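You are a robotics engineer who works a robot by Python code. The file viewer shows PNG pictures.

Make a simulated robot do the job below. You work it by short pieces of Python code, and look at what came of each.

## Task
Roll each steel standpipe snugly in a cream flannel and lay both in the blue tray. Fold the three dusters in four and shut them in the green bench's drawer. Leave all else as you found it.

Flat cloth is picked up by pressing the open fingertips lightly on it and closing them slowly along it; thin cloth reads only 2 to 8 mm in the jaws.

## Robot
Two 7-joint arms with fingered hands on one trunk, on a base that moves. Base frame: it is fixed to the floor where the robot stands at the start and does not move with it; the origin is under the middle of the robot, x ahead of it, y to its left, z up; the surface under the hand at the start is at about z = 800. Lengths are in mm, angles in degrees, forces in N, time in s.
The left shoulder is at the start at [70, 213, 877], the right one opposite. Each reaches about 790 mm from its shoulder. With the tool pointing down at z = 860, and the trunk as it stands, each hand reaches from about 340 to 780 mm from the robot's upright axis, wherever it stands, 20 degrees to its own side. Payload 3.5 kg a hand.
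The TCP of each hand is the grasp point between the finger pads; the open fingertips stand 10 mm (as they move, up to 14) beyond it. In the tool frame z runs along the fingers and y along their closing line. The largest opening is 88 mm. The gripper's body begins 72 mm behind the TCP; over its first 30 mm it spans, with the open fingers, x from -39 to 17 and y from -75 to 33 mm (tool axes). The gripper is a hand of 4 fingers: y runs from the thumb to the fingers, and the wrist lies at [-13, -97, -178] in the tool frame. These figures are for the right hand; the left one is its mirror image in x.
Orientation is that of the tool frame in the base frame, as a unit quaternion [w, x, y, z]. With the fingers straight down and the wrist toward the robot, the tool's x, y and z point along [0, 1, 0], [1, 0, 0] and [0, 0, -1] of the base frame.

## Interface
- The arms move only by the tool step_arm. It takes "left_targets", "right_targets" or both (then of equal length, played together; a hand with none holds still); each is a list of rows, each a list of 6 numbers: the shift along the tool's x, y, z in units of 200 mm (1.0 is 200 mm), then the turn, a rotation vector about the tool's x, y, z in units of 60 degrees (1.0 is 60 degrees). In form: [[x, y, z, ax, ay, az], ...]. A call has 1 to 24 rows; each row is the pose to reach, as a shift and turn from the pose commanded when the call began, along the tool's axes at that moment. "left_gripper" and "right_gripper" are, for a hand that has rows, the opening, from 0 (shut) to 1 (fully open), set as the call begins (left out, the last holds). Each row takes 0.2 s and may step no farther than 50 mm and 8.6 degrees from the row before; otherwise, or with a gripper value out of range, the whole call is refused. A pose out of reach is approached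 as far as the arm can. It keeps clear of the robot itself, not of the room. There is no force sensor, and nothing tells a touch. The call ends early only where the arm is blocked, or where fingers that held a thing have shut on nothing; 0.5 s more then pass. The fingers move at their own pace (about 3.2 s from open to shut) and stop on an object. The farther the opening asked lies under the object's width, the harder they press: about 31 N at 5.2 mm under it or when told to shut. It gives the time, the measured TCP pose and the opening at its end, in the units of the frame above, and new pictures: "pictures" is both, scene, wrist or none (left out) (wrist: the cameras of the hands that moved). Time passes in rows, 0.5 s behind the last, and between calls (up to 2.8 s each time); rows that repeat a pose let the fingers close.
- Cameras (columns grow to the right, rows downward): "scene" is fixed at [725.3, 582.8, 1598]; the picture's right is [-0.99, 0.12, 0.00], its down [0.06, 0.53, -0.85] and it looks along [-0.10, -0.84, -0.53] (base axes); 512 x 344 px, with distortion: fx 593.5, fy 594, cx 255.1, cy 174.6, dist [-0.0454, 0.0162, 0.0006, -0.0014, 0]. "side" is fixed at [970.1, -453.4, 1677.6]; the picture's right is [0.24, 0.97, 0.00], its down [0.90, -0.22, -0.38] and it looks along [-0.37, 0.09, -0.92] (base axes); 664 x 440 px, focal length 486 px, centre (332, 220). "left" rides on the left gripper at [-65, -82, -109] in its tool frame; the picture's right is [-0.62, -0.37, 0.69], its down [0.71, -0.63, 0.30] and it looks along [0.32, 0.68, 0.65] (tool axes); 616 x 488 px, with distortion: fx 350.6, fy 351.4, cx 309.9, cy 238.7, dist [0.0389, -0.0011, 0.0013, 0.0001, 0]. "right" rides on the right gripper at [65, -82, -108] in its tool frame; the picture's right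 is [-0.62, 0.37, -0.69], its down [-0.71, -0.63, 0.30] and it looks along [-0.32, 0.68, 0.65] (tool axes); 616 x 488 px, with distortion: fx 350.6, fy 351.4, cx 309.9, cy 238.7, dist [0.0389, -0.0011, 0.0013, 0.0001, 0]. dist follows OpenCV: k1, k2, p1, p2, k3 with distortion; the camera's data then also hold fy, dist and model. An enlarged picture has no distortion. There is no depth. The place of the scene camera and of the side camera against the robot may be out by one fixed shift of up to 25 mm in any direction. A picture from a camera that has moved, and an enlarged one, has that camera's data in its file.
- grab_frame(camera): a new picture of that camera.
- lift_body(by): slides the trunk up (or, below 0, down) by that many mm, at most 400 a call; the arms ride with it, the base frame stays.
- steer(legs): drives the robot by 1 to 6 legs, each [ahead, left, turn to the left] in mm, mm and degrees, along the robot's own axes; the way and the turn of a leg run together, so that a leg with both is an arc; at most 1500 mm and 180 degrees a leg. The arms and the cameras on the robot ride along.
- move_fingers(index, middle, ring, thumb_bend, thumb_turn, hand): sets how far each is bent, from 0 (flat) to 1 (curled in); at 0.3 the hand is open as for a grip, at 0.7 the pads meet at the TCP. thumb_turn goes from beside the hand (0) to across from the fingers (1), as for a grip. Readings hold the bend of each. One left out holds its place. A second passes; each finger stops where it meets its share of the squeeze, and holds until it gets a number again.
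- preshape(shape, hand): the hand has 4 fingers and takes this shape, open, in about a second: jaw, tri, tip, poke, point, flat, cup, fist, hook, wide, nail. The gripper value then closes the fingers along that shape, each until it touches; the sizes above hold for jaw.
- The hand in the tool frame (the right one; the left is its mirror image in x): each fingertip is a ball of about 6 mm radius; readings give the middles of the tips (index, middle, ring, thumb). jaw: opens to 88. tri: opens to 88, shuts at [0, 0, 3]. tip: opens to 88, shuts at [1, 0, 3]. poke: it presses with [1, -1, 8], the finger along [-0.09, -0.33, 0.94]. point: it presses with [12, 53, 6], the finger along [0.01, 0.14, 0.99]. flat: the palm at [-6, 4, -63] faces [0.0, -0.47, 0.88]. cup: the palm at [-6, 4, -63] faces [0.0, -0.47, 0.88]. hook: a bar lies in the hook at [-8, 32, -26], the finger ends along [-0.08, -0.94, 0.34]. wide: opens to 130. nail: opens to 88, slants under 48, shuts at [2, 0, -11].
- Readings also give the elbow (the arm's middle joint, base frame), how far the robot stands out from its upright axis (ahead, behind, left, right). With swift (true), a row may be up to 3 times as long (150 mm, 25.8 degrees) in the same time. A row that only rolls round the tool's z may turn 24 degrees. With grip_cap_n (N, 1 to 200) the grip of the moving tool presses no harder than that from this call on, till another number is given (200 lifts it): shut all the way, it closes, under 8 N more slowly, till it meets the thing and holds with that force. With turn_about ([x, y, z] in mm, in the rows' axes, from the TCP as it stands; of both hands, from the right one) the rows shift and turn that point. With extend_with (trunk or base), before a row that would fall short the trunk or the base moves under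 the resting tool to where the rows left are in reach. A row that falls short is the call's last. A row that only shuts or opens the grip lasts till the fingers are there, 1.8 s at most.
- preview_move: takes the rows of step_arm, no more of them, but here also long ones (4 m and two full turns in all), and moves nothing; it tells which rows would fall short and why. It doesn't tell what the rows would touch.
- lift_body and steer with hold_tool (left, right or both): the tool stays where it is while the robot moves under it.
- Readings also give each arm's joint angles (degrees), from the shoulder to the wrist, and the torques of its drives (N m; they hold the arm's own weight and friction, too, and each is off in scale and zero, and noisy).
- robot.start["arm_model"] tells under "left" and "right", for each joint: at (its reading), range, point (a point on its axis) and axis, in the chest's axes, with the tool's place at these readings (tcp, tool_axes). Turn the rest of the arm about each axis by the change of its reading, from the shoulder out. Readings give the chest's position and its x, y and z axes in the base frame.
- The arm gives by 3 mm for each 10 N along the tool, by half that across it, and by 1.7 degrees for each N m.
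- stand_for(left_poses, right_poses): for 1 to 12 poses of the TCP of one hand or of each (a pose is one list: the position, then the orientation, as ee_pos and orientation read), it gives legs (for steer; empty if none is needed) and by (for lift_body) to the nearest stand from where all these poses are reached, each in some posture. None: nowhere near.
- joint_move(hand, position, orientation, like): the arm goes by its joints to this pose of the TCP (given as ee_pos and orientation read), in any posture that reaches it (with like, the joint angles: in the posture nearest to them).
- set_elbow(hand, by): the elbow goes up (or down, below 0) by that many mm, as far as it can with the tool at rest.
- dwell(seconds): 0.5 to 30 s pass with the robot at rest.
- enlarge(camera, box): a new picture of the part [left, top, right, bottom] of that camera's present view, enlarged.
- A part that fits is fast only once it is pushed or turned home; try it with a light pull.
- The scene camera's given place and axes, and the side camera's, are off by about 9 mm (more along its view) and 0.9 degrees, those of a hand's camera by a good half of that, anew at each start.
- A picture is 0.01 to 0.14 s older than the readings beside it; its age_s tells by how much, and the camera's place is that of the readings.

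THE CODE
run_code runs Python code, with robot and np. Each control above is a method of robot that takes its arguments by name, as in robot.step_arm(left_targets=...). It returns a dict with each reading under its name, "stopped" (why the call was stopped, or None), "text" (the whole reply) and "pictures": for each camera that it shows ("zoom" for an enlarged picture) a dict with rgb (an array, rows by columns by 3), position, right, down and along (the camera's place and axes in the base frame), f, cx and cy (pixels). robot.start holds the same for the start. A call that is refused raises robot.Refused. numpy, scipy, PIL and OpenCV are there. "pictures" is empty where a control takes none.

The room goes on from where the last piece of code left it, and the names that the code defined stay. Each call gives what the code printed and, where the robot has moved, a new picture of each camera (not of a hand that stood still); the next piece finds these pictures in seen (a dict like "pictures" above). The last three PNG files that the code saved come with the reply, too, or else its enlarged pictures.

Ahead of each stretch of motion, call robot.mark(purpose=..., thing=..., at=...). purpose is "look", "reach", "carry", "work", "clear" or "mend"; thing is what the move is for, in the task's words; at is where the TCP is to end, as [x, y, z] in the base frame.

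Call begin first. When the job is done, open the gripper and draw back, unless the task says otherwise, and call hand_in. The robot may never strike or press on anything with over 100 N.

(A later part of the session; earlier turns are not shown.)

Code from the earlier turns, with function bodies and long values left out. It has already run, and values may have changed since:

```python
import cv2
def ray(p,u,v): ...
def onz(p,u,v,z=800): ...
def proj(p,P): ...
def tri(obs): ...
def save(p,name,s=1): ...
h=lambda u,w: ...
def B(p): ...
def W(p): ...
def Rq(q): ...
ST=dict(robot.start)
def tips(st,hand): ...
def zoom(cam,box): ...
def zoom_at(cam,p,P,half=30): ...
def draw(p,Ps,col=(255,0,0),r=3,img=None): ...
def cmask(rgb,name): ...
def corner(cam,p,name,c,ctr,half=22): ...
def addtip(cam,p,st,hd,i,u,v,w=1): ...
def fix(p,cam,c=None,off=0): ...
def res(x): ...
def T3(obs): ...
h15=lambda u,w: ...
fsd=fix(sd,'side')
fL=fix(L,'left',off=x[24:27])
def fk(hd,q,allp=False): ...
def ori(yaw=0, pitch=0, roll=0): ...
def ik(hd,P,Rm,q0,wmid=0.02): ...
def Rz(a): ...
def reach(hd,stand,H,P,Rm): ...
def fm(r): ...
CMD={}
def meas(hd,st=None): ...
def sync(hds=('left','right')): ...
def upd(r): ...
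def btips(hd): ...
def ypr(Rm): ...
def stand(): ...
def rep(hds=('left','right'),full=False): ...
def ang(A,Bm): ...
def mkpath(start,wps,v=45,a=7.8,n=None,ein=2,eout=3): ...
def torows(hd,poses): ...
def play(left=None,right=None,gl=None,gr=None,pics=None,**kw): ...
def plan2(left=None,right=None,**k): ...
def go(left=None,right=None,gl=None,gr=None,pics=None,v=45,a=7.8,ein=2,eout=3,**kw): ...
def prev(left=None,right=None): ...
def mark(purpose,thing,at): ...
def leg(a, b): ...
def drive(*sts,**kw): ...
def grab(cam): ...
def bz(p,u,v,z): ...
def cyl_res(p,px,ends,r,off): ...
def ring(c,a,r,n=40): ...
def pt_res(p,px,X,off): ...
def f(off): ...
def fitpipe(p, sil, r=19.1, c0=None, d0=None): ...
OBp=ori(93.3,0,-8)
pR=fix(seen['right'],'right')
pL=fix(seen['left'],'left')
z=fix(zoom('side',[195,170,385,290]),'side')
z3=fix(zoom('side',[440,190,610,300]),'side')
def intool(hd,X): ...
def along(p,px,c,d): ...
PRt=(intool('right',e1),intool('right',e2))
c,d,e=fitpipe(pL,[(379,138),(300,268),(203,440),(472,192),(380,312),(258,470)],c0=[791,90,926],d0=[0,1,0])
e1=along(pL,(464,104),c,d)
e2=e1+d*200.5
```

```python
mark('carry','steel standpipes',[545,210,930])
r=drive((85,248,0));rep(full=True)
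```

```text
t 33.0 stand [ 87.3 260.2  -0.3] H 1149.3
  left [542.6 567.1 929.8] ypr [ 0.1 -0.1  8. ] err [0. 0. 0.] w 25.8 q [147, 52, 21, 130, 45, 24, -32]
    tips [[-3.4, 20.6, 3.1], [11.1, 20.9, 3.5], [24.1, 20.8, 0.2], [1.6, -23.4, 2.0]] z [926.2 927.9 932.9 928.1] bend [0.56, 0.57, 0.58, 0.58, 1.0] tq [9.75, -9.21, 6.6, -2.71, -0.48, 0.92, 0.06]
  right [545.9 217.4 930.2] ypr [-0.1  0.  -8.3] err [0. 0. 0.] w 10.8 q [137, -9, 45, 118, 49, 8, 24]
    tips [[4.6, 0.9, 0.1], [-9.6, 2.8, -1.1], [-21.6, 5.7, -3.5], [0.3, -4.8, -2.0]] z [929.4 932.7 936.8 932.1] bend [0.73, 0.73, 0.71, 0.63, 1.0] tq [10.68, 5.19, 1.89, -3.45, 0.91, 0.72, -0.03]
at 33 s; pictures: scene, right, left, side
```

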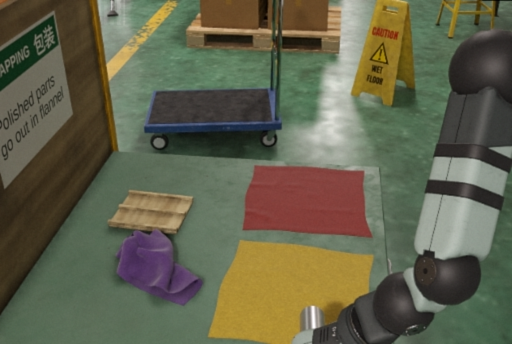

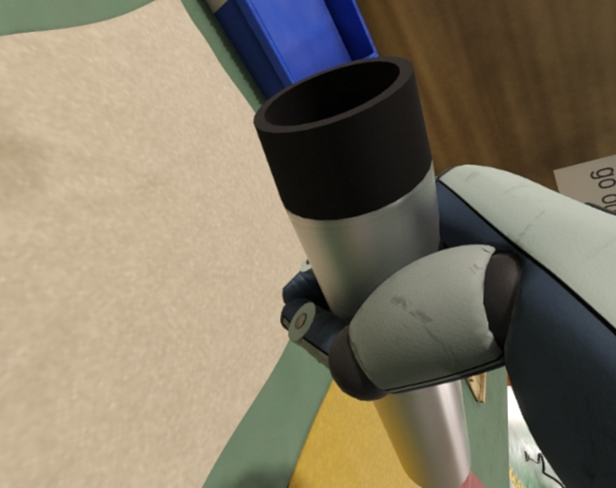

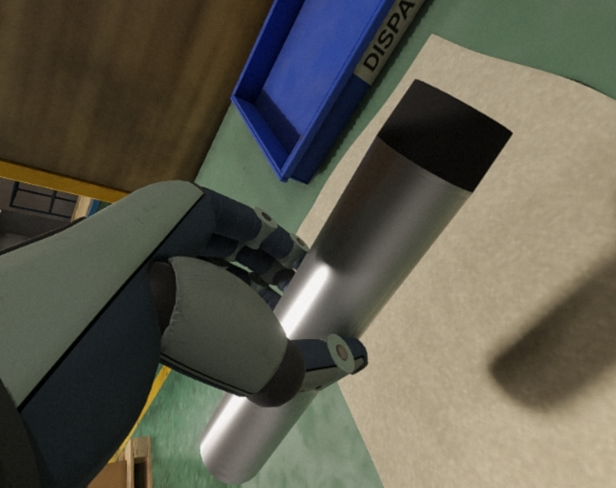

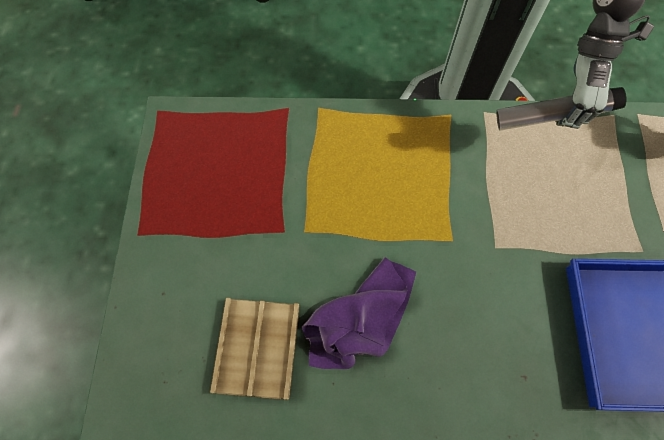

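```python
def top(p,u0,u1,v0,v1,z=803,s=1.5,grid=50):
    # top view as the robot sees it: u up, v to the left
    us=u1-(np.arange(int((u1-u0)*s))+.5)/s; vs=v1-(np.arange(int((v1-v0)*s))+.5)/s
    U,V=np.meshgrid(us,vs,indexing='ij');P=W(np.stack([U.ravel(),V.ravel(),np.full(U.size,z)],1))
    px=proj(p,P).astype(np.float32);dep=(P-p['position'])@p['along'];px[dep<20]=-10
    im=cv2.remap(p['rgb'],px[:,0].reshape(U.shape),px[:,1].reshape(U.shape),cv2.INTER_CUBIC)
    if grid:
        ov=im.copy()
        for u in np.arange(np.ceil(u0/grid)*grid,u1,grid): y=int((u1-u)*s);cv2.line(ov,(0,y),(im.shape[1],y),(255,255,255),1)
        for v in np.arange(np.ceil(v0/grid)*grid,v1,grid): x_=int((v1-v)*s);cv2.line(ov,(x_,0),(x_,im.shape[0]),(255,255,255),1)
        im=cv2.addWeighted(ov,.3,im,.7,0)
        for u in np.arange(np.ceil(u0/grid)*grid,u1,grid): cv2.putText(im,str(int(u)),(1,int((u1-u)*s)-2),0,.4,(0,255,255),1)
        for v in np.arange(np.ceil(v0/grid)*grid,v1,grid): cv2.putText(im,str(int(v)),(int((v1-v)*s)+2,im.shape[0]-4),0,.4,(0,255,255),1)
    return im
pR=fix(seen['right'],'right');pL=fix(seen['left'],'left');pS=fix(seen['side'],'side')
save(top(pL,400,900,350,800,803),'a.png');save(np.hstack([top(pR,400,900,50,450,803),top(fsd,400,900,50,450,805)]),'b.png')
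for z_ in(800,805): print(z_,'f2 far right',bz(pL,433,35,z_),'left edge',bz(pL,340,385,z_),bz(pL,383,486,z_),'right edge',bz(pL,615,100,z_),'tray foot',bz(pL,307,183,z_-2),'| f1',bz(pR,181,-3,z_),bz(pR,1,36,z_))
print('tray rim',bz(pL,284,181,840),bz(pL,231,97,840))
save(top(fL,380,800,350,800,805),'c.png')
```

```text
800 f2 far right [738.5 425.2 800. ] left edge [579.4 693.  800. ] [504.1 696.6 800. ] right edge [579.  424.2 800. ] tray foot [782.5 607.1 798. ] | f1 [757.2 374.6 800. ] [607.2 377.9 800. ]
805 f2 far right [732.4 426.5 805. ] left edge [576.8 688.6 805. ] [503.1 692.  805. ] right edge [576.4 425.5 805. ] tray foot [775.5 604.5 803. ] | f1 [750.7 372.8 805. ] [604.1 376.  805. ]
tray rim [761.1 606.3 840. ] [1012.1  607.4  840. ]
at 33 s; pictures: a.png, b.png, c.png
```

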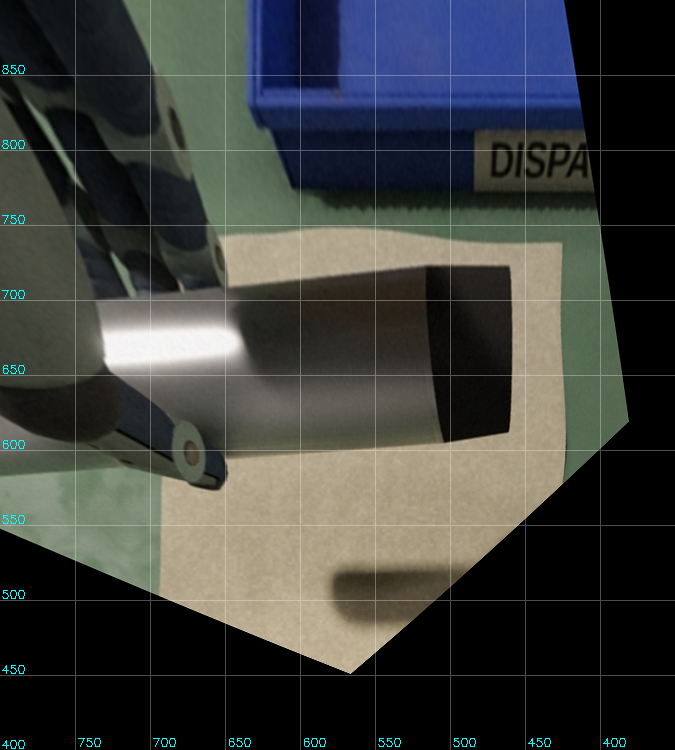

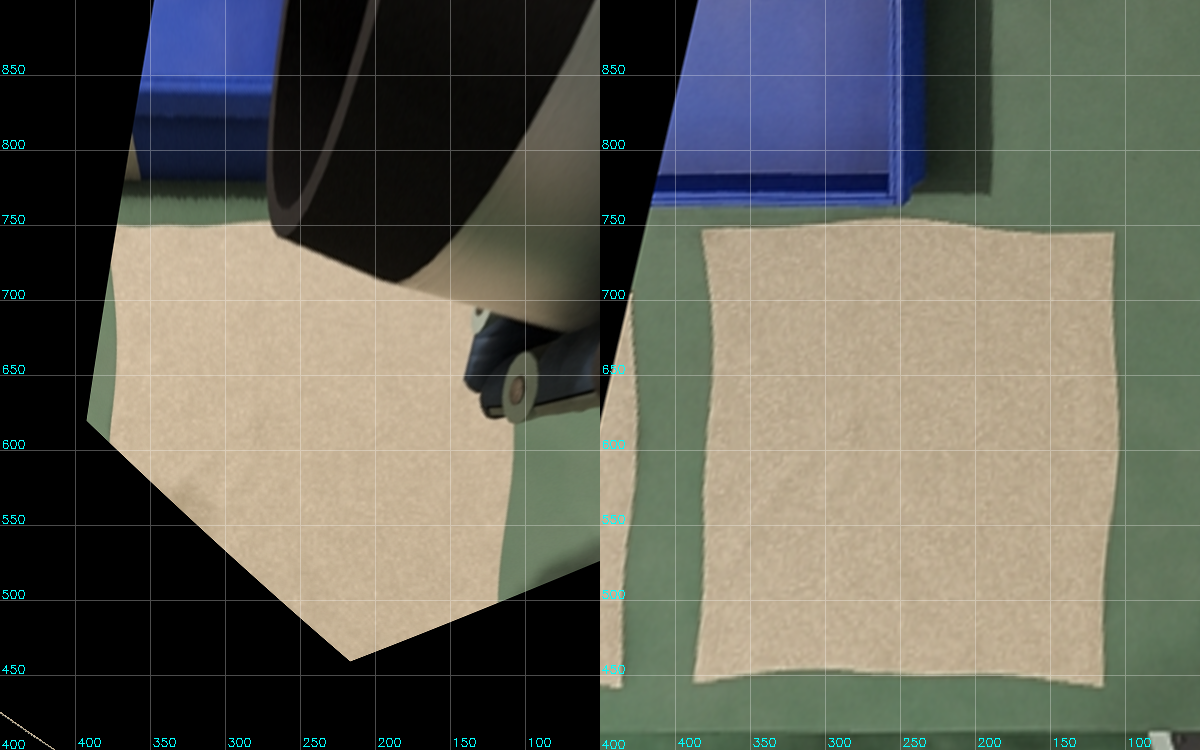

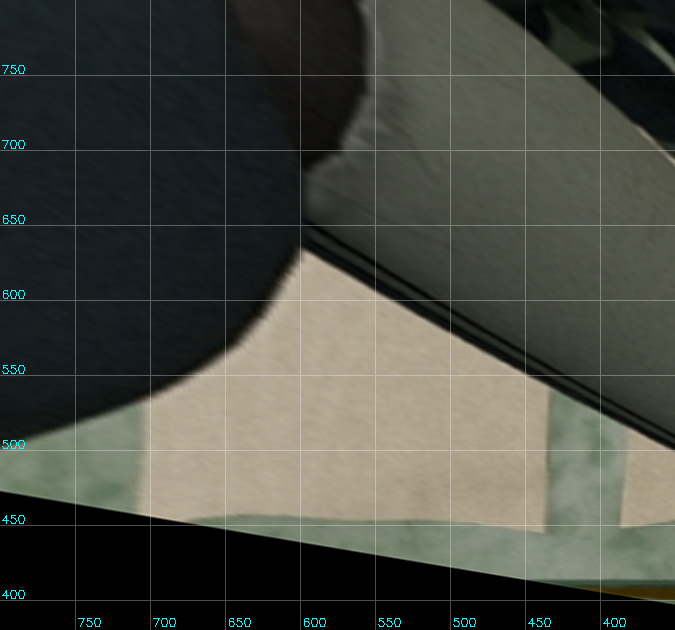

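```python
c,d,e=fitpipe(pL,[(379,138),(300,268),(201,445),(472,192),(380,312),(252,474)],c0=[543,567,922],d0=[0,1,0])
e1=along(pL,(464,104),c,d); e2=e1+d*200.5; PLt=(intool('left',e1),intool('left',e2));print(PLt,e)
OL=ori(-2.3,0,14);OR_=ori(-5.2,0,-12.5)
cl=(PLt[0]+PLt[1])/2
tl=np.array([560,563,820])-OL@cl*[1,1,0.8]; print(tl,[tl+OL@q for q in PLt])
tr=np.array([560,148,804+19.5])-OR_@PRt[1]; tr[0]=558.5; print(tr,[tr+OR_@q for q in PRt],[tr+OR_@np.array(q) for q in ST['right_fingertips']])
prev(left=[(tl,OL)],right=[(tr,OR_)])
mark('carry','steel standpipes',tr)
go(left=[(tl+[0,0,40],OL),(tl+[0,0,7],OL)],right=[(tr+[0,0,40],OR_),(tr+[0,0,7],OR_)],v=30)
rep(full=True)
save(fix(zoom('side',[480,60,664,200]),'side'),'a.png',1.6)
```

```text
(array([-91.1,   3.1, -15.2]), array([102.4,   6.8,  37. ])) [-0.6  0.8 -0.3 -0.4  0.6 -0.2  0.  -0.2]
[554.7 555.1 827.4] [array([554.2, 462.9, 820.1]), array([565.8, 663.1, 816.3])]
[558.5 275.5 814.1] [array([559.9, 344.2, 864.9]), array([560.4, 148. , 823.5])] [array([559.8, 279.9, 813. ]), array([560.5, 266.2, 817.3]), array([562.3, 254.8, 822.2]), array([553.8, 276.7, 816. ])]
every row is in reach
left fingertips at the last pose, as now bent (base frame): [[698.0, 387.0, 824.0], [702.0, 400.0, 827.0], [704.0, 412.0, 833.0], [657.0, 404.0, 826.0]]
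right fingertips at the last pose, as now bent (base frame): [[613.0, 127.0, 814.0], [609.0, 115.0, 817.0], [609.0, 103.0, 823.0], [606.0, 126.0, 816.0]]
t 34.9 stand [ 87.3 260.2  -0.3] H 1148.8
  left [554.3 555.6 834.2] ypr [-2.2  0.  14.1] err [-0.5  0.6 -0.2] w 25.8 q [123, 42, 23, 123, 35, 39, -33]
    tips [[-2.8, 21.1, 2.7], [11.2, 22.2, 3.3], [24.9, 21.0, 0.0], [2.6, -23.1, 1.9]] z [830.9 833.7 840.3 833. ] bend [0.56, 0.56, 0.57, 0.6, 1.0] tq [12.22, -5.14, 5.61, -1.2, -0.3, 1.2, 0.07]
  right [558.5 276.4 821.2] ypr [ -5.2   0.1 -12.5] err [0.  0.9 0.1] w 10.8 q [107, -20, 50, 90, 70, 14, 21]
    tips [[4.4, 1.8, -0.4], [-8.7, 1.4, -1.1], [-21.6, 5.7, -3.5], [0.3, -4.8, -2.0]] z [820.6 824.2 829.3 823.1] bend [0.73, 0.73, 0.71, 0.63, 1.0] tq [12.79, 3.0, 3.21, -2.26, 0.98, 0.7, 0.04]
at 35 s; pictures: scene, right, left, side, a.png
```

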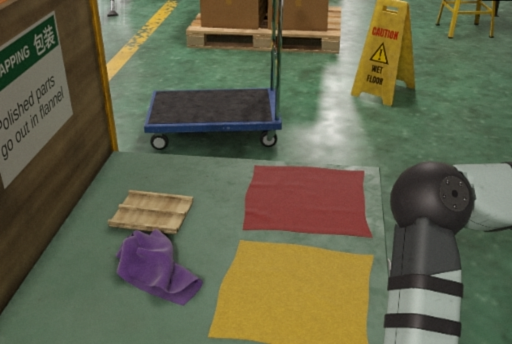

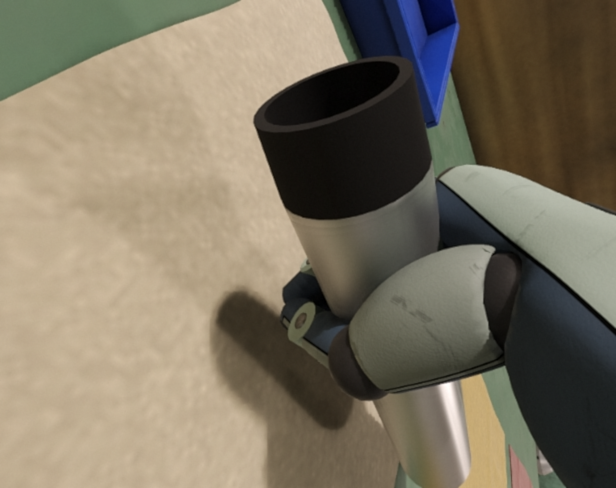

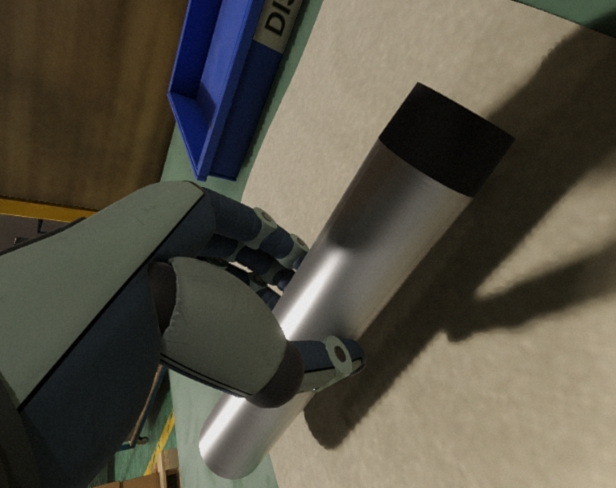

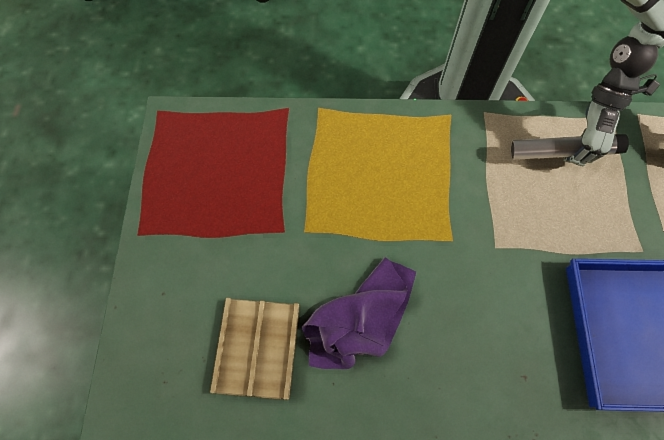

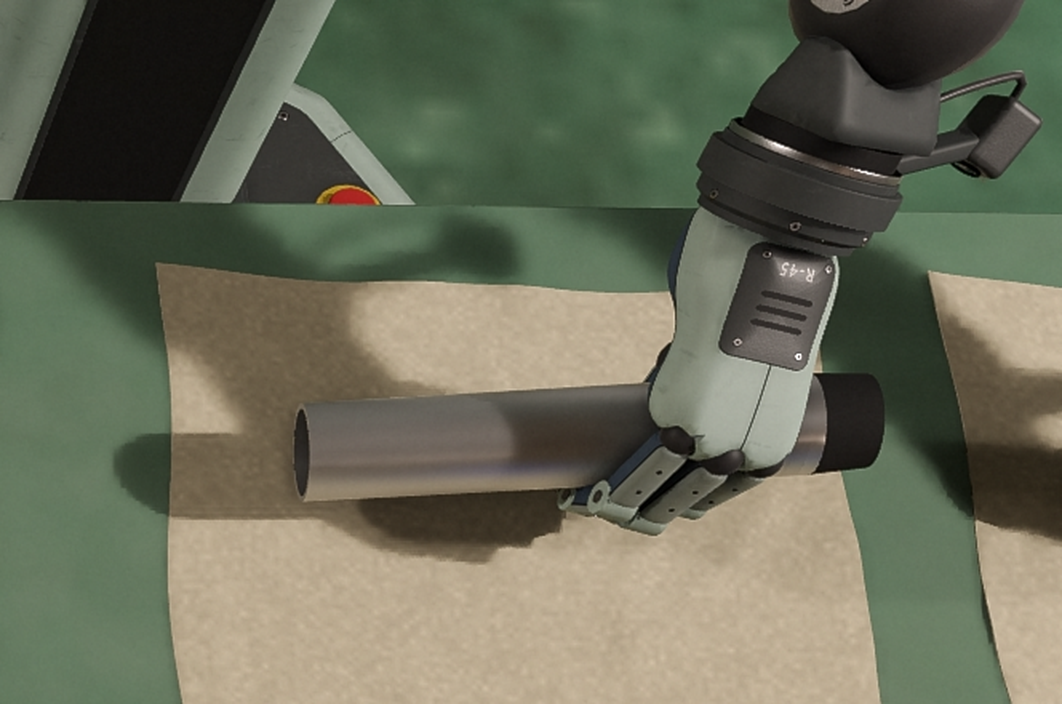

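```python
go(left=[(tl,OL)],right=[(tr,OR_)],v=4,ein=0,eout=0)
rep(full=True)
save(fix(zoom('side',[480,60,664,200]),'side'),'a.png',1.6)
```

```text
t 35.5 stand [ 87.3 260.2  -0.3] H 1148.8
  left [554.6 555.9 827. ] ypr [-2.2  0.  14.1] err [-0.1  0.8 -0.4] w 25.8 q [121, 42, 23, 122, 34, 40, -34]
    tips [[-2.8, 21.1, 2.7], [11.2, 22.2, 3.3], [24.9, 21.0, 0.0], [2.6, -23.1, 1.9]] z [823.7 826.5 833.1 825.8] bend [0.56, 0.56, 0.57, 0.6, 1.0] tq [12.59, -4.93, 5.14, -1.44, -0.42, 1.12, -0.01]
  right [558.3 275.4 814. ] ypr [ -5.2   0.1 -12.5] err [-0.2 -0.1 -0.1] w 10.8 q [106, -20, 49, 90, 69, 15, 22]
    tips [[4.4, 1.8, -0.4], [-8.7, 1.4, -1.1], [-21.6, 5.7, -3.5], [0.3, -4.8, -2.0]] z [813.4 817.  822.1 815.9] bend [0.73, 0.73, 0.71, 0.63, 1.0] tq [12.59, 2.4, 3.19, -2.63, 1.02, 0.72, 0.04]
at 36 s; pictures: scene, right, left, side, a.png
```

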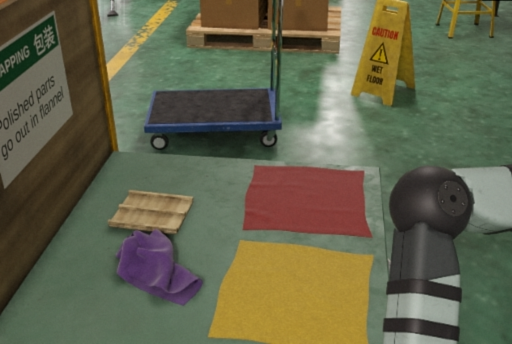

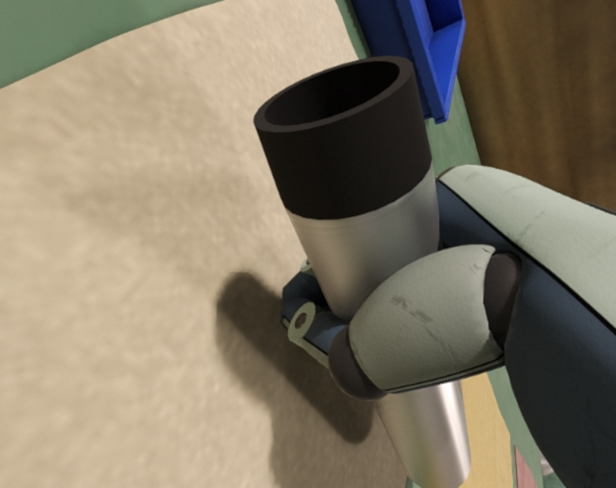

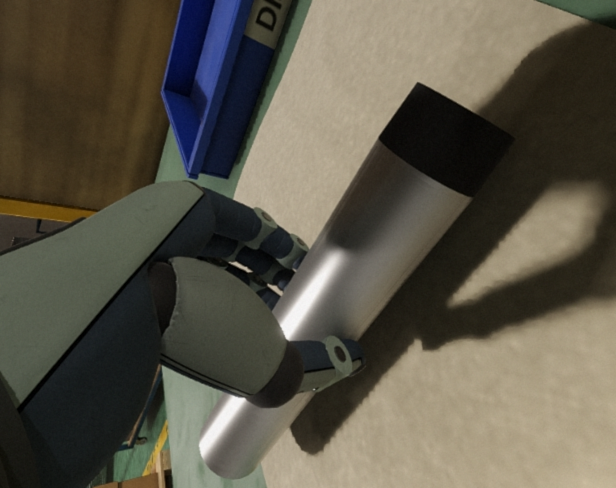

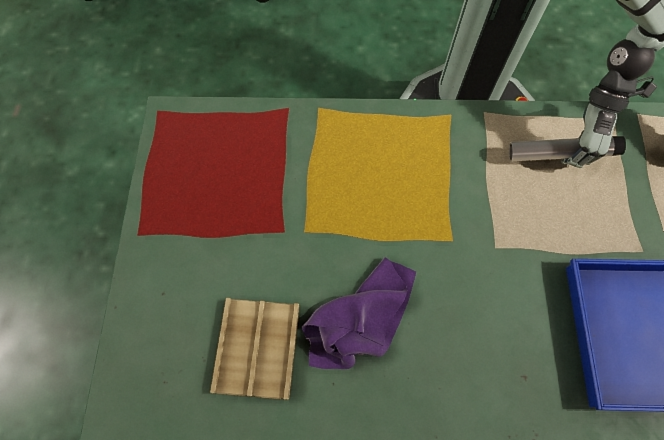

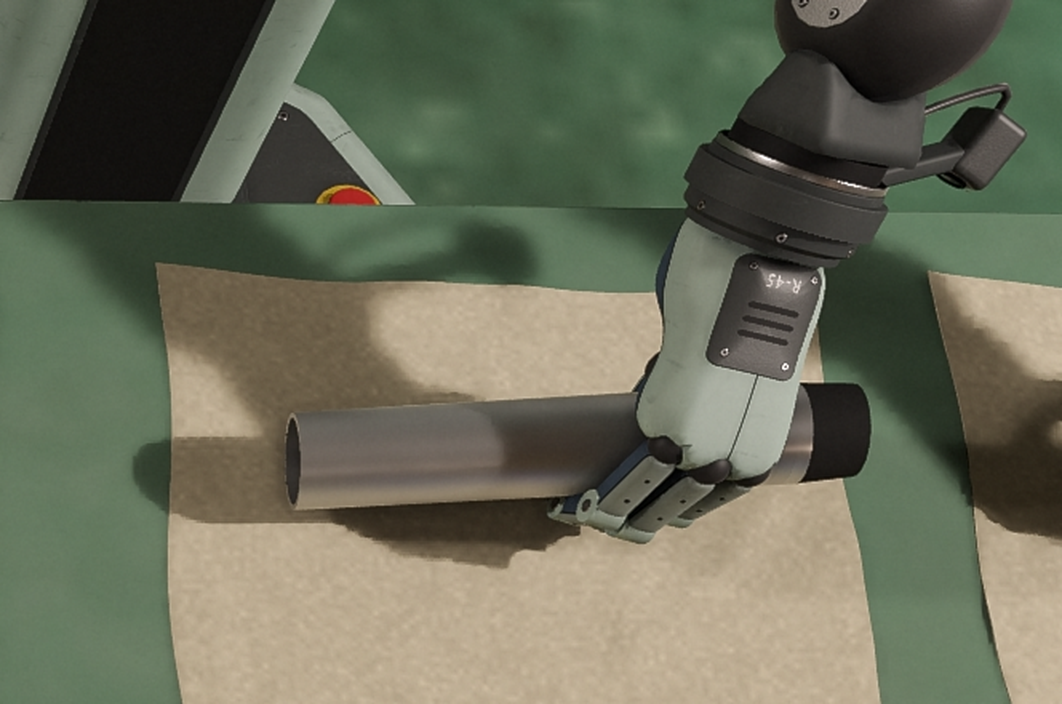

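```python
go(left=[(tl-[0,0,6],OL)],right=[(tr-[0,0,6],OR_)],v=3.5,ein=0,eout=0)
rep(full=True)
save(fix(zoom('side',[480,60,664,200]),'side'),'a.png',1.6)
```

```text
t 36.4 stand [ 87.3 260.2  -0.3] H 1148.8
  left [554.6 555.5 820.9] ypr [-2.2  0.  14.1] err [-0.1  0.4 -0.5] w 25.6 q [120, 42, 23, 122, 33, 41, -34]
    tips [[-3.7, 21.0, 2.9], [11.2, 22.2, 3.3], [24.9, 21.0, 0.0], [2.6, -23.1, 1.9]] z [817.2 820.4 827.  819.7] bend [0.56, 0.56, 0.57, 0.6, 1.0] tq [12.59, -3.49, 4.96, -1.19, -0.37, 0.97, -0.01]
  right [558.3 275.8 807.8] ypr [ -5.2   0.2 -12.5] err [-0.2  0.2 -0.3] w 10.8 q [105, -21, 48, 89, 68, 15, 22]
    tips [[4.4, 1.8, -0.4], [-8.7, 1.4, -1.1], [-21.6, 5.7, -3.5], [0.3, -4.8, -2.0]] z [807.2 810.8 815.9 809.7] bend [0.73, 0.73, 0.71, 0.63, 1.0] tq [12.46, 2.44, 3.16, -2.31, 1.01, 0.69, 0.02]
at 36 s; pictures: scene, right, left, side, a.png
```

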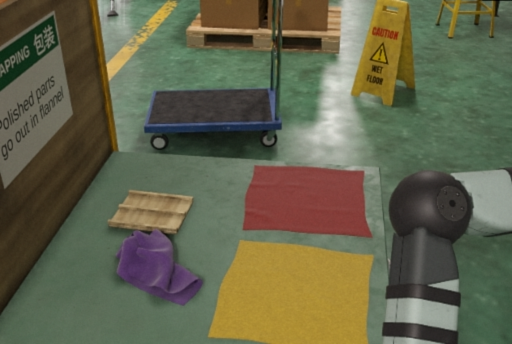

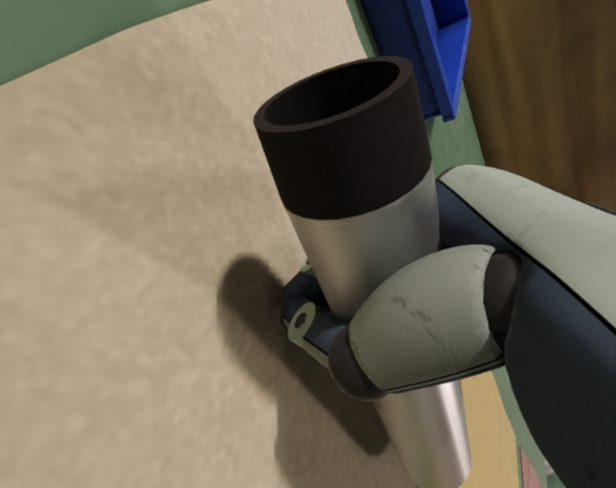

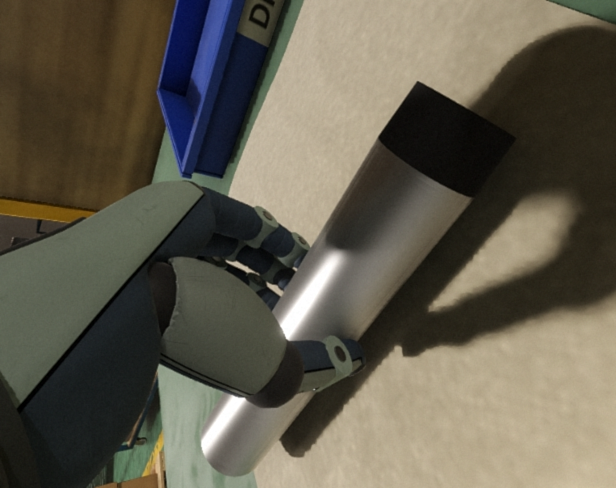

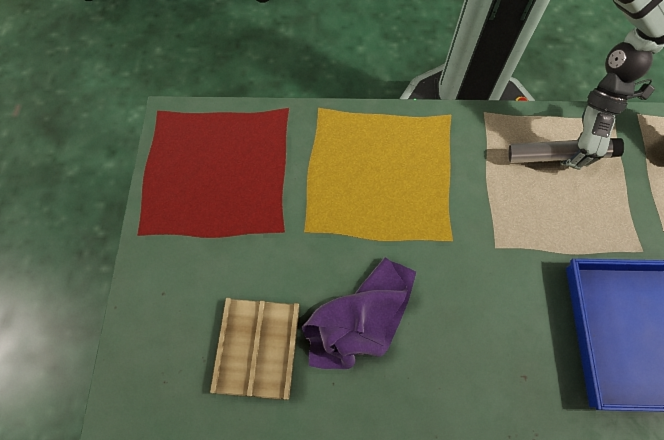

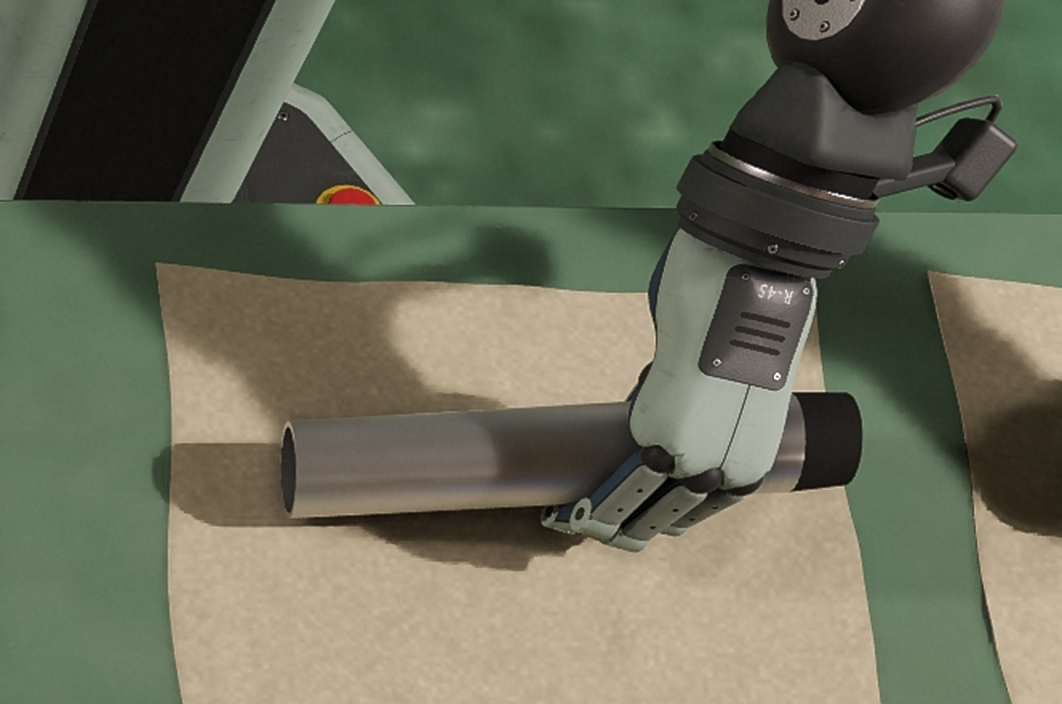

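```python
play(left=[(tl-[0,0,7.5],OL)],right=[(tr-[0,0,7.5],OR_)])
mark('clear','steel standpipes',tr-[0,0,7.5])
play(left=[CMD['left']],right=[CMD['right']],gl=46,gr=46)
rep(full=True)
save(fix(zoom('side',[480,60,664,200]),'side'),'a.png',1.6)
```

```text
t 38.6 stand [ 87.3 260.2  -0.3] H 1148.7
  left [555.  555.5 819.9] ypr [-2.3  0.1 14.2] err [0.3 0.4 0. ] w 46.4 q [120, 42, 23, 121, 33, 41, -34]
    tips [[-5.6, 28.4, 2.9], [9.6, 29.5, 2.5], [23.7, 29.9, -0.1], [0.5, -30.5, 2.2]] z [815.8 819.9 825.9 817.8] bend [0.49, 0.49, 0.49, 0.5, 1.0] tq [11.86, -3.19, 4.2, -0.5, -0.19, 0.68, 0.06]
  right [559.1 275.1 807.4] ypr [ -5.2   0.4 -12.6] err [ 0.6 -0.4  0.8] w 23.9 q [104, -21, 48, 88, 69, 15, 22]
    tips [[5.1, 10.7, 0.5], [-9.3, 13.5, 1.0], [-23.4, 21.6, 0.6], [1.9, -2.5, -2.8]] z [805.9 808.6 812.1 809.7] bend [0.7, 0.65, 0.56, 0.86, 1.0] tq [9.94, 1.9, 3.35, -0.76, 0.16, -0.27, -0.03]
at 39 s; pictures: scene, right, left, side, a.png
```

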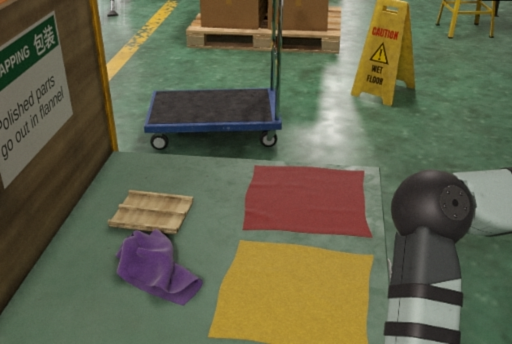

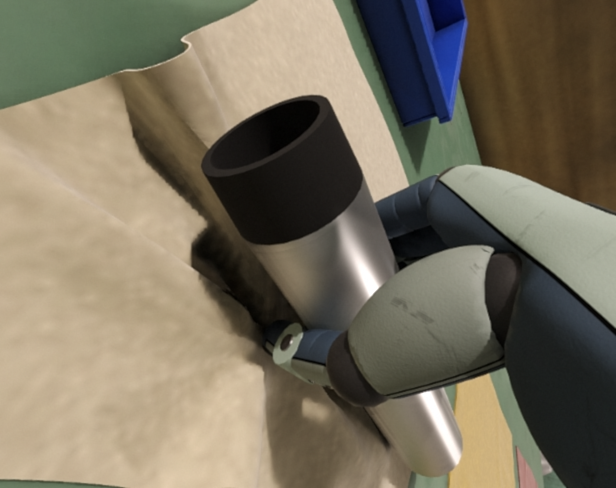

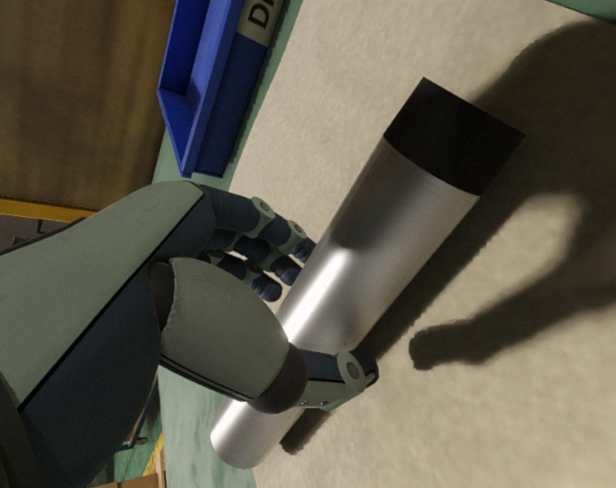

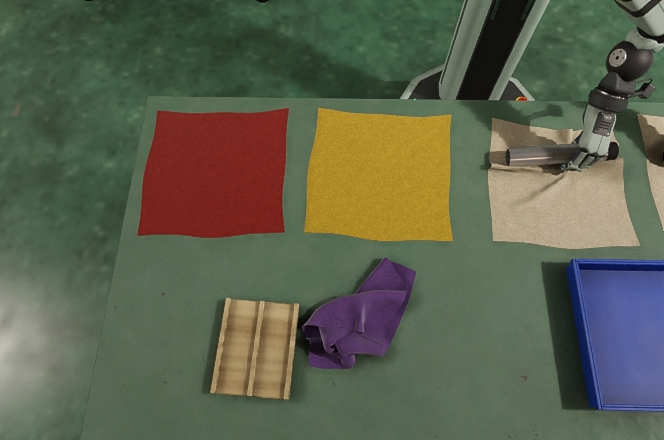

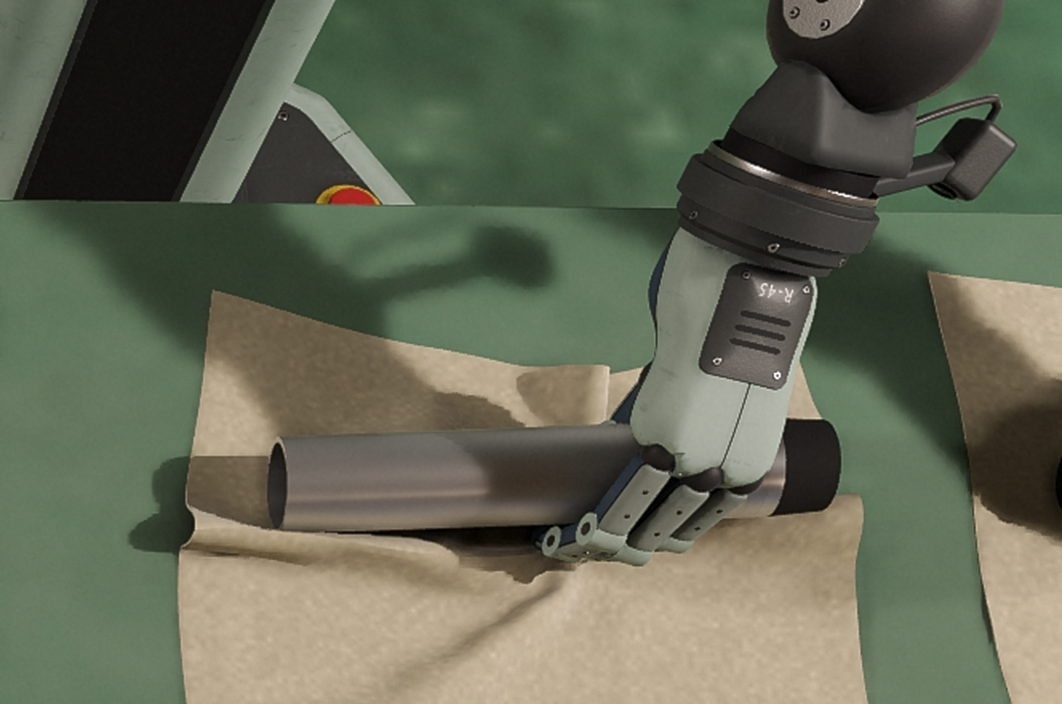

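```python
mark('mend','steel standpipe',tr)
go(right=[(tr-[0,0,1],OR_)],v=3,ein=0,eout=0)
rep(('right',),full=True)
save(fix(zoom('side',[480,60,664,200]),'side'),'a.png',1.6)
```

```text
t 40.2 stand [ 87.3 260.2  -0.3] H 1148.6
  right [558.1 275.7 811.9] ypr [ -5.1   0.1 -12.6] err [-0.4  0.2 -1.2] w 19.8 q [105, -21, 48, 89, 69, 15, 21]
    tips [[5.1, 14.8, 3.2], [-9.3, 14.9, 3.8], [-23.3, 21.8, 0.8], [0.3, -19.1, 2.1]] z [807.7 810.3 816.3 809.7] bend [0.61, 0.62, 0.55, 0.59, 1.0] tq [12.75, 3.14, 3.52, -2.15, 1.01, 0.58, 0.09]
at 40 s; pictures: scene, side, a.png
```

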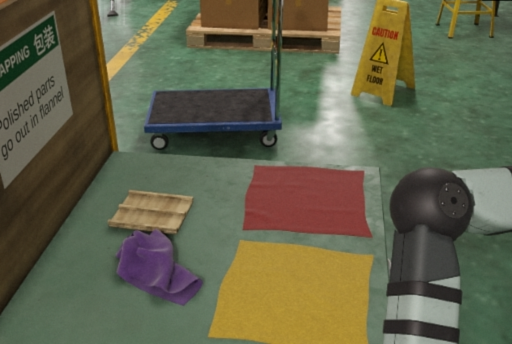

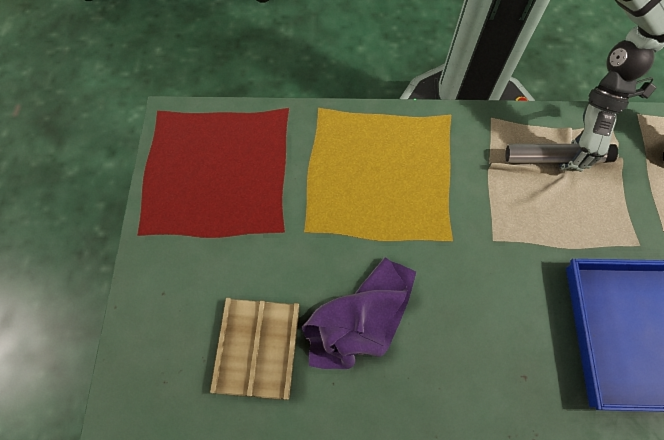

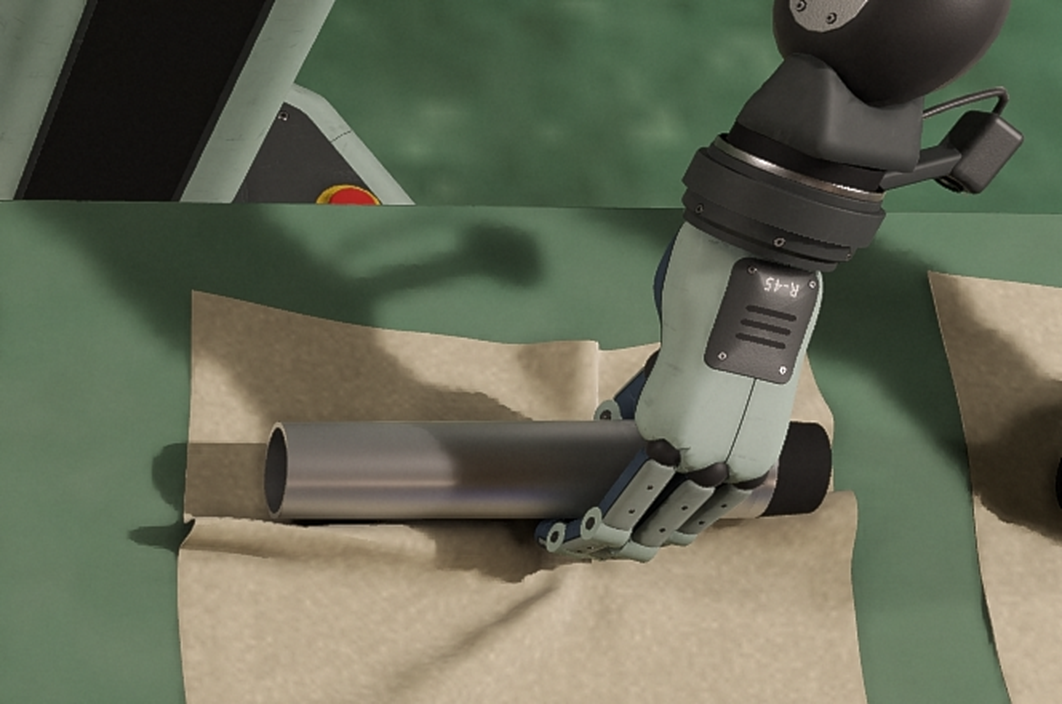

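```python
print(ST['text'][:1500])
pR=grab('right');save(pR,'b.png',1.5)
```

```text
time: 40.2
left_ee_pos: [678.5, 395.3, 820.0]
left_orientation: [-0.073, 0.798, 0.59, 0.1]
left_width: 46.4
left_shape: jaw
left_bend: [0.49, 0.49, 0.49, 0.5, 1.0]
left_fingertips: [[-5.6, 28.4, 2.9], [9.6, 29.5, 2.5], [23.7, 29.9, -0.1], [0.5, -30.5, 2.2]]
left_joint angles: [119.9, 41.5, 22.9, 121.2, 32.9, 40.6, -33.9]
left_joint torques: [11.8, -3.18, 4.25, -0.64, -0.19, 0.68, 0.07]
left_elbow: [526.0, 537.9, 1240.0]
right_ee_pos: [610.0, 124.0, 811.9]
right_orientation: [0.064, 0.814, 0.571, -0.089]
right_width: 19.8
right_shape: jaw
right_bend: [0.61, 0.62, 0.55, 0.59, 1.0]
right_fingertips: [[5.1, 14.8, 3.2], [-9.3, 14.9, 3.8], [-23.3, 21.8, 0.8], [0.3, -19.1, 2.1]]
right_joint angles: [105.3, -20.7, 48.5, 89.1, 68.8, 14.8, 21.3]
right_joint torques: [12.75, 3.14, 3.52, -2.15, 1.01, 0.58, 0.09]
right_elbow: [449.9, 53.2, 1201.0]
right joints allow a turn about the tool's z of: [10.0, -170.0]
trunk travel left (down, up): [-712.0, 128.0]
robot x, y, heading: [150.9, 229.3, -15.1]
stands out: [530.0, 260.0, 480.0, 280.0]
chest position: [154.8, 226.1, 1148.6]
chest axes: [[0.9655, -0.2603, -0.0037], [0.2603, 0.9655, -0.0016], [0.004, 0.0006, 1.0]]
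at 40 s; pictures: b.png
```

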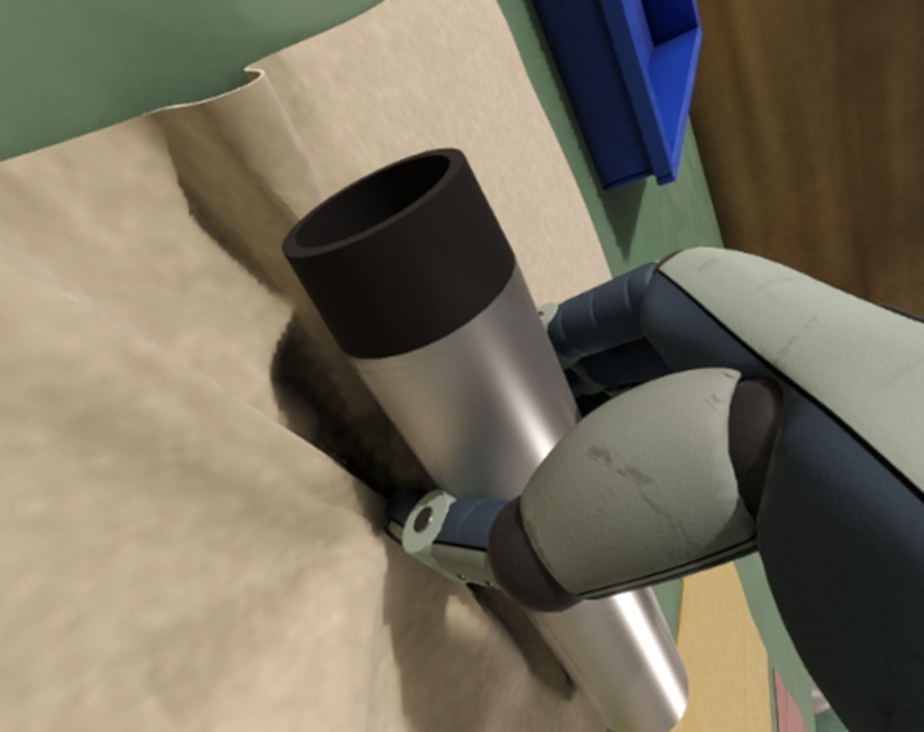

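```python
play(right=[(tr+[0,0,1.5],OR_)]*6,gr=50)
rep(('right',),full=True)
save(fix(zoom('side',[480,60,664,200]),'side'),'a.png',1.6)
```

```text
t 41.4 stand [ 87.3 260.2  -0.3] H 1148.8
  right [558.4 275.4 815.6] ypr [ -5.2   0.2 -12.7] err [-0.1 -0.2 -0. ] w 51.1 q [106, -20, 49, 89, 69, 14, 21]
    tips [[5.4, 31.4, 3.6], [-9.6, 31.0, 2.3], [-23.1, 31.6, 1.2], [0.1, -31.9, 3.1]] z [811.  815.6 819.6 812.5] bend [0.47, 0.47, 0.47, 0.47, 1.0] tq [10.96, 2.12, 3.27, -1.83, 0.6, 0.35, 0.05]
at 41 s; pictures: scene, right, side, a.png
```

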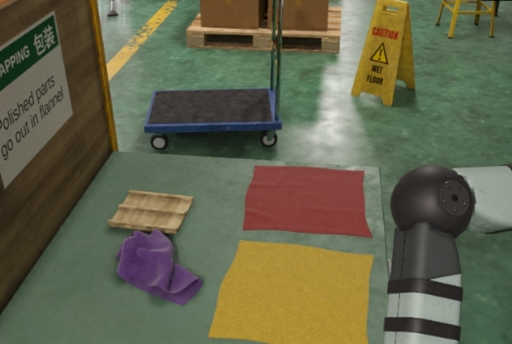

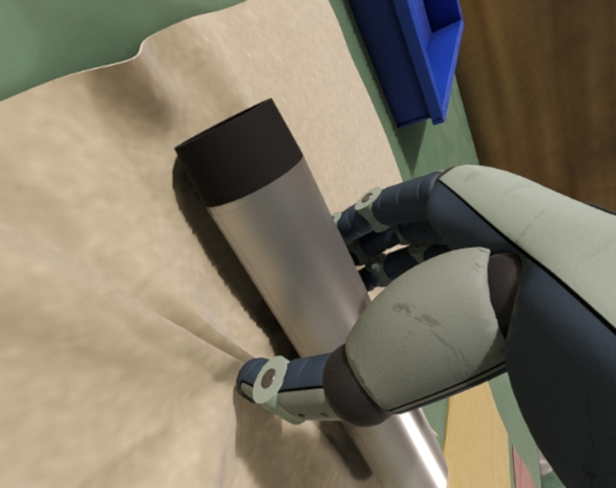

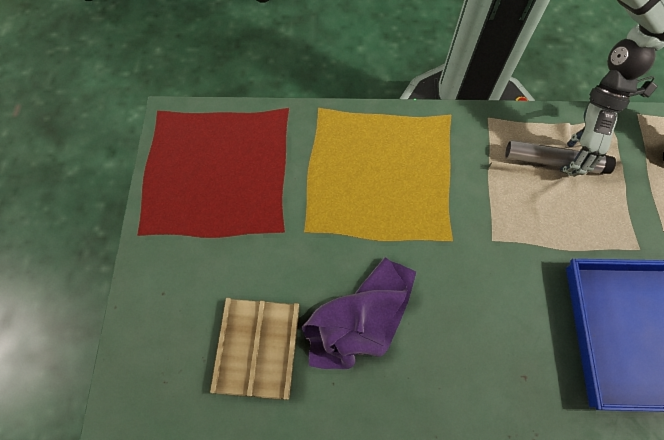

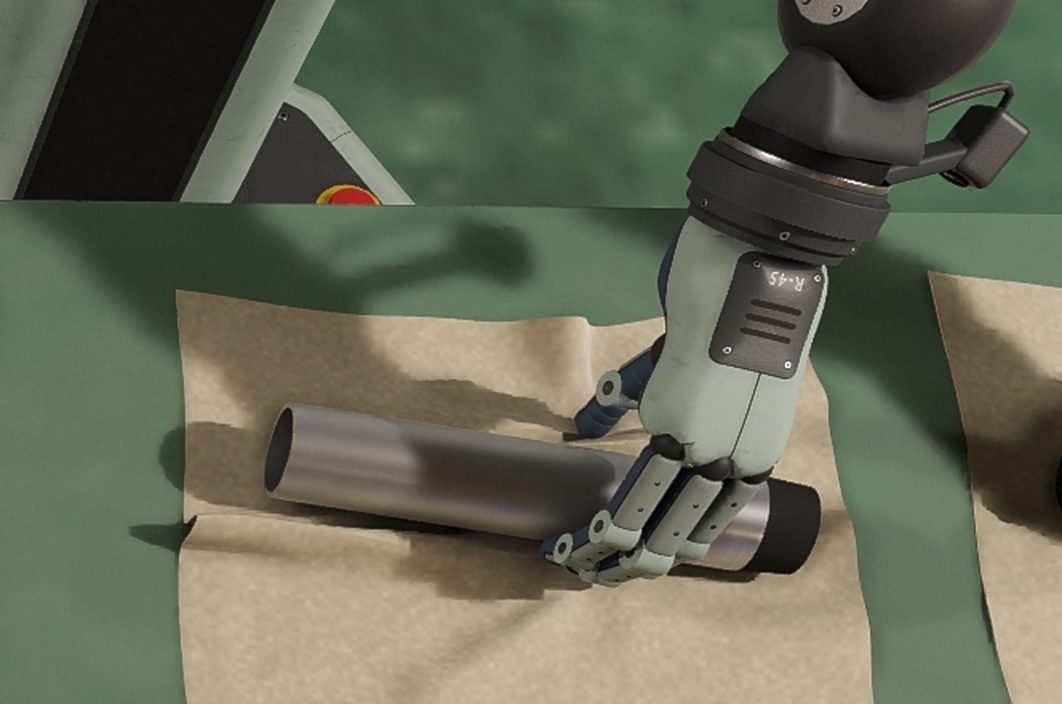

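```python
zz=fix(zoom('side',[470,95,664,265]),'side');pR=grab('right');pL=grab('left')
save(np.hstack([top(zz,420,790,70,430,804,s=1.8),top(pR,420,790,70,430,800,s=1.8)]),'a.png')
z=fix(zoom('side',[480,60,664,200]),'side');h16=lambda u,w:((u+.5)/1.6-.5,(w+.5)/1.6-.5)
print(bz(z,*h16(279,451),824),bz(z,*h16(808,531),824))
c,d,e=fitpipe(pR,[(207,206),(290,345),(373,486),(303,157),(360,280),(447,470)],c0=[570,250,820],d0=[.1,1,0]);print(c,d*100,e,along(pR,(225,124),c,d))
c,d,e=fitpipe(pL,[(385,136),(310,260),(214,428),(476,196),(380,322),(262,458)],c0=[558,560,815],d0=[0,1,0]);print(c,d*100,e,along(pL,(474,105),c,d))
```

```text
[544.6 149.  824. ] [576.8 350.6 824. ]
[561.1 250.9 817.9] [21.3 97.7 -1. ] [-0.   0.  -0.  -0.1  0.1 -0.   0.2 -0. ] [581.3 343.4 816.9]
[559.4 560.  809. ] [10.2 99.3 -5.7] [-0.4  0.5 -0.2 -1.2  1.6 -0.5  0.2 -0.1] [549.4 462.4 814.6]
at 41 s; pictures: a.png
```

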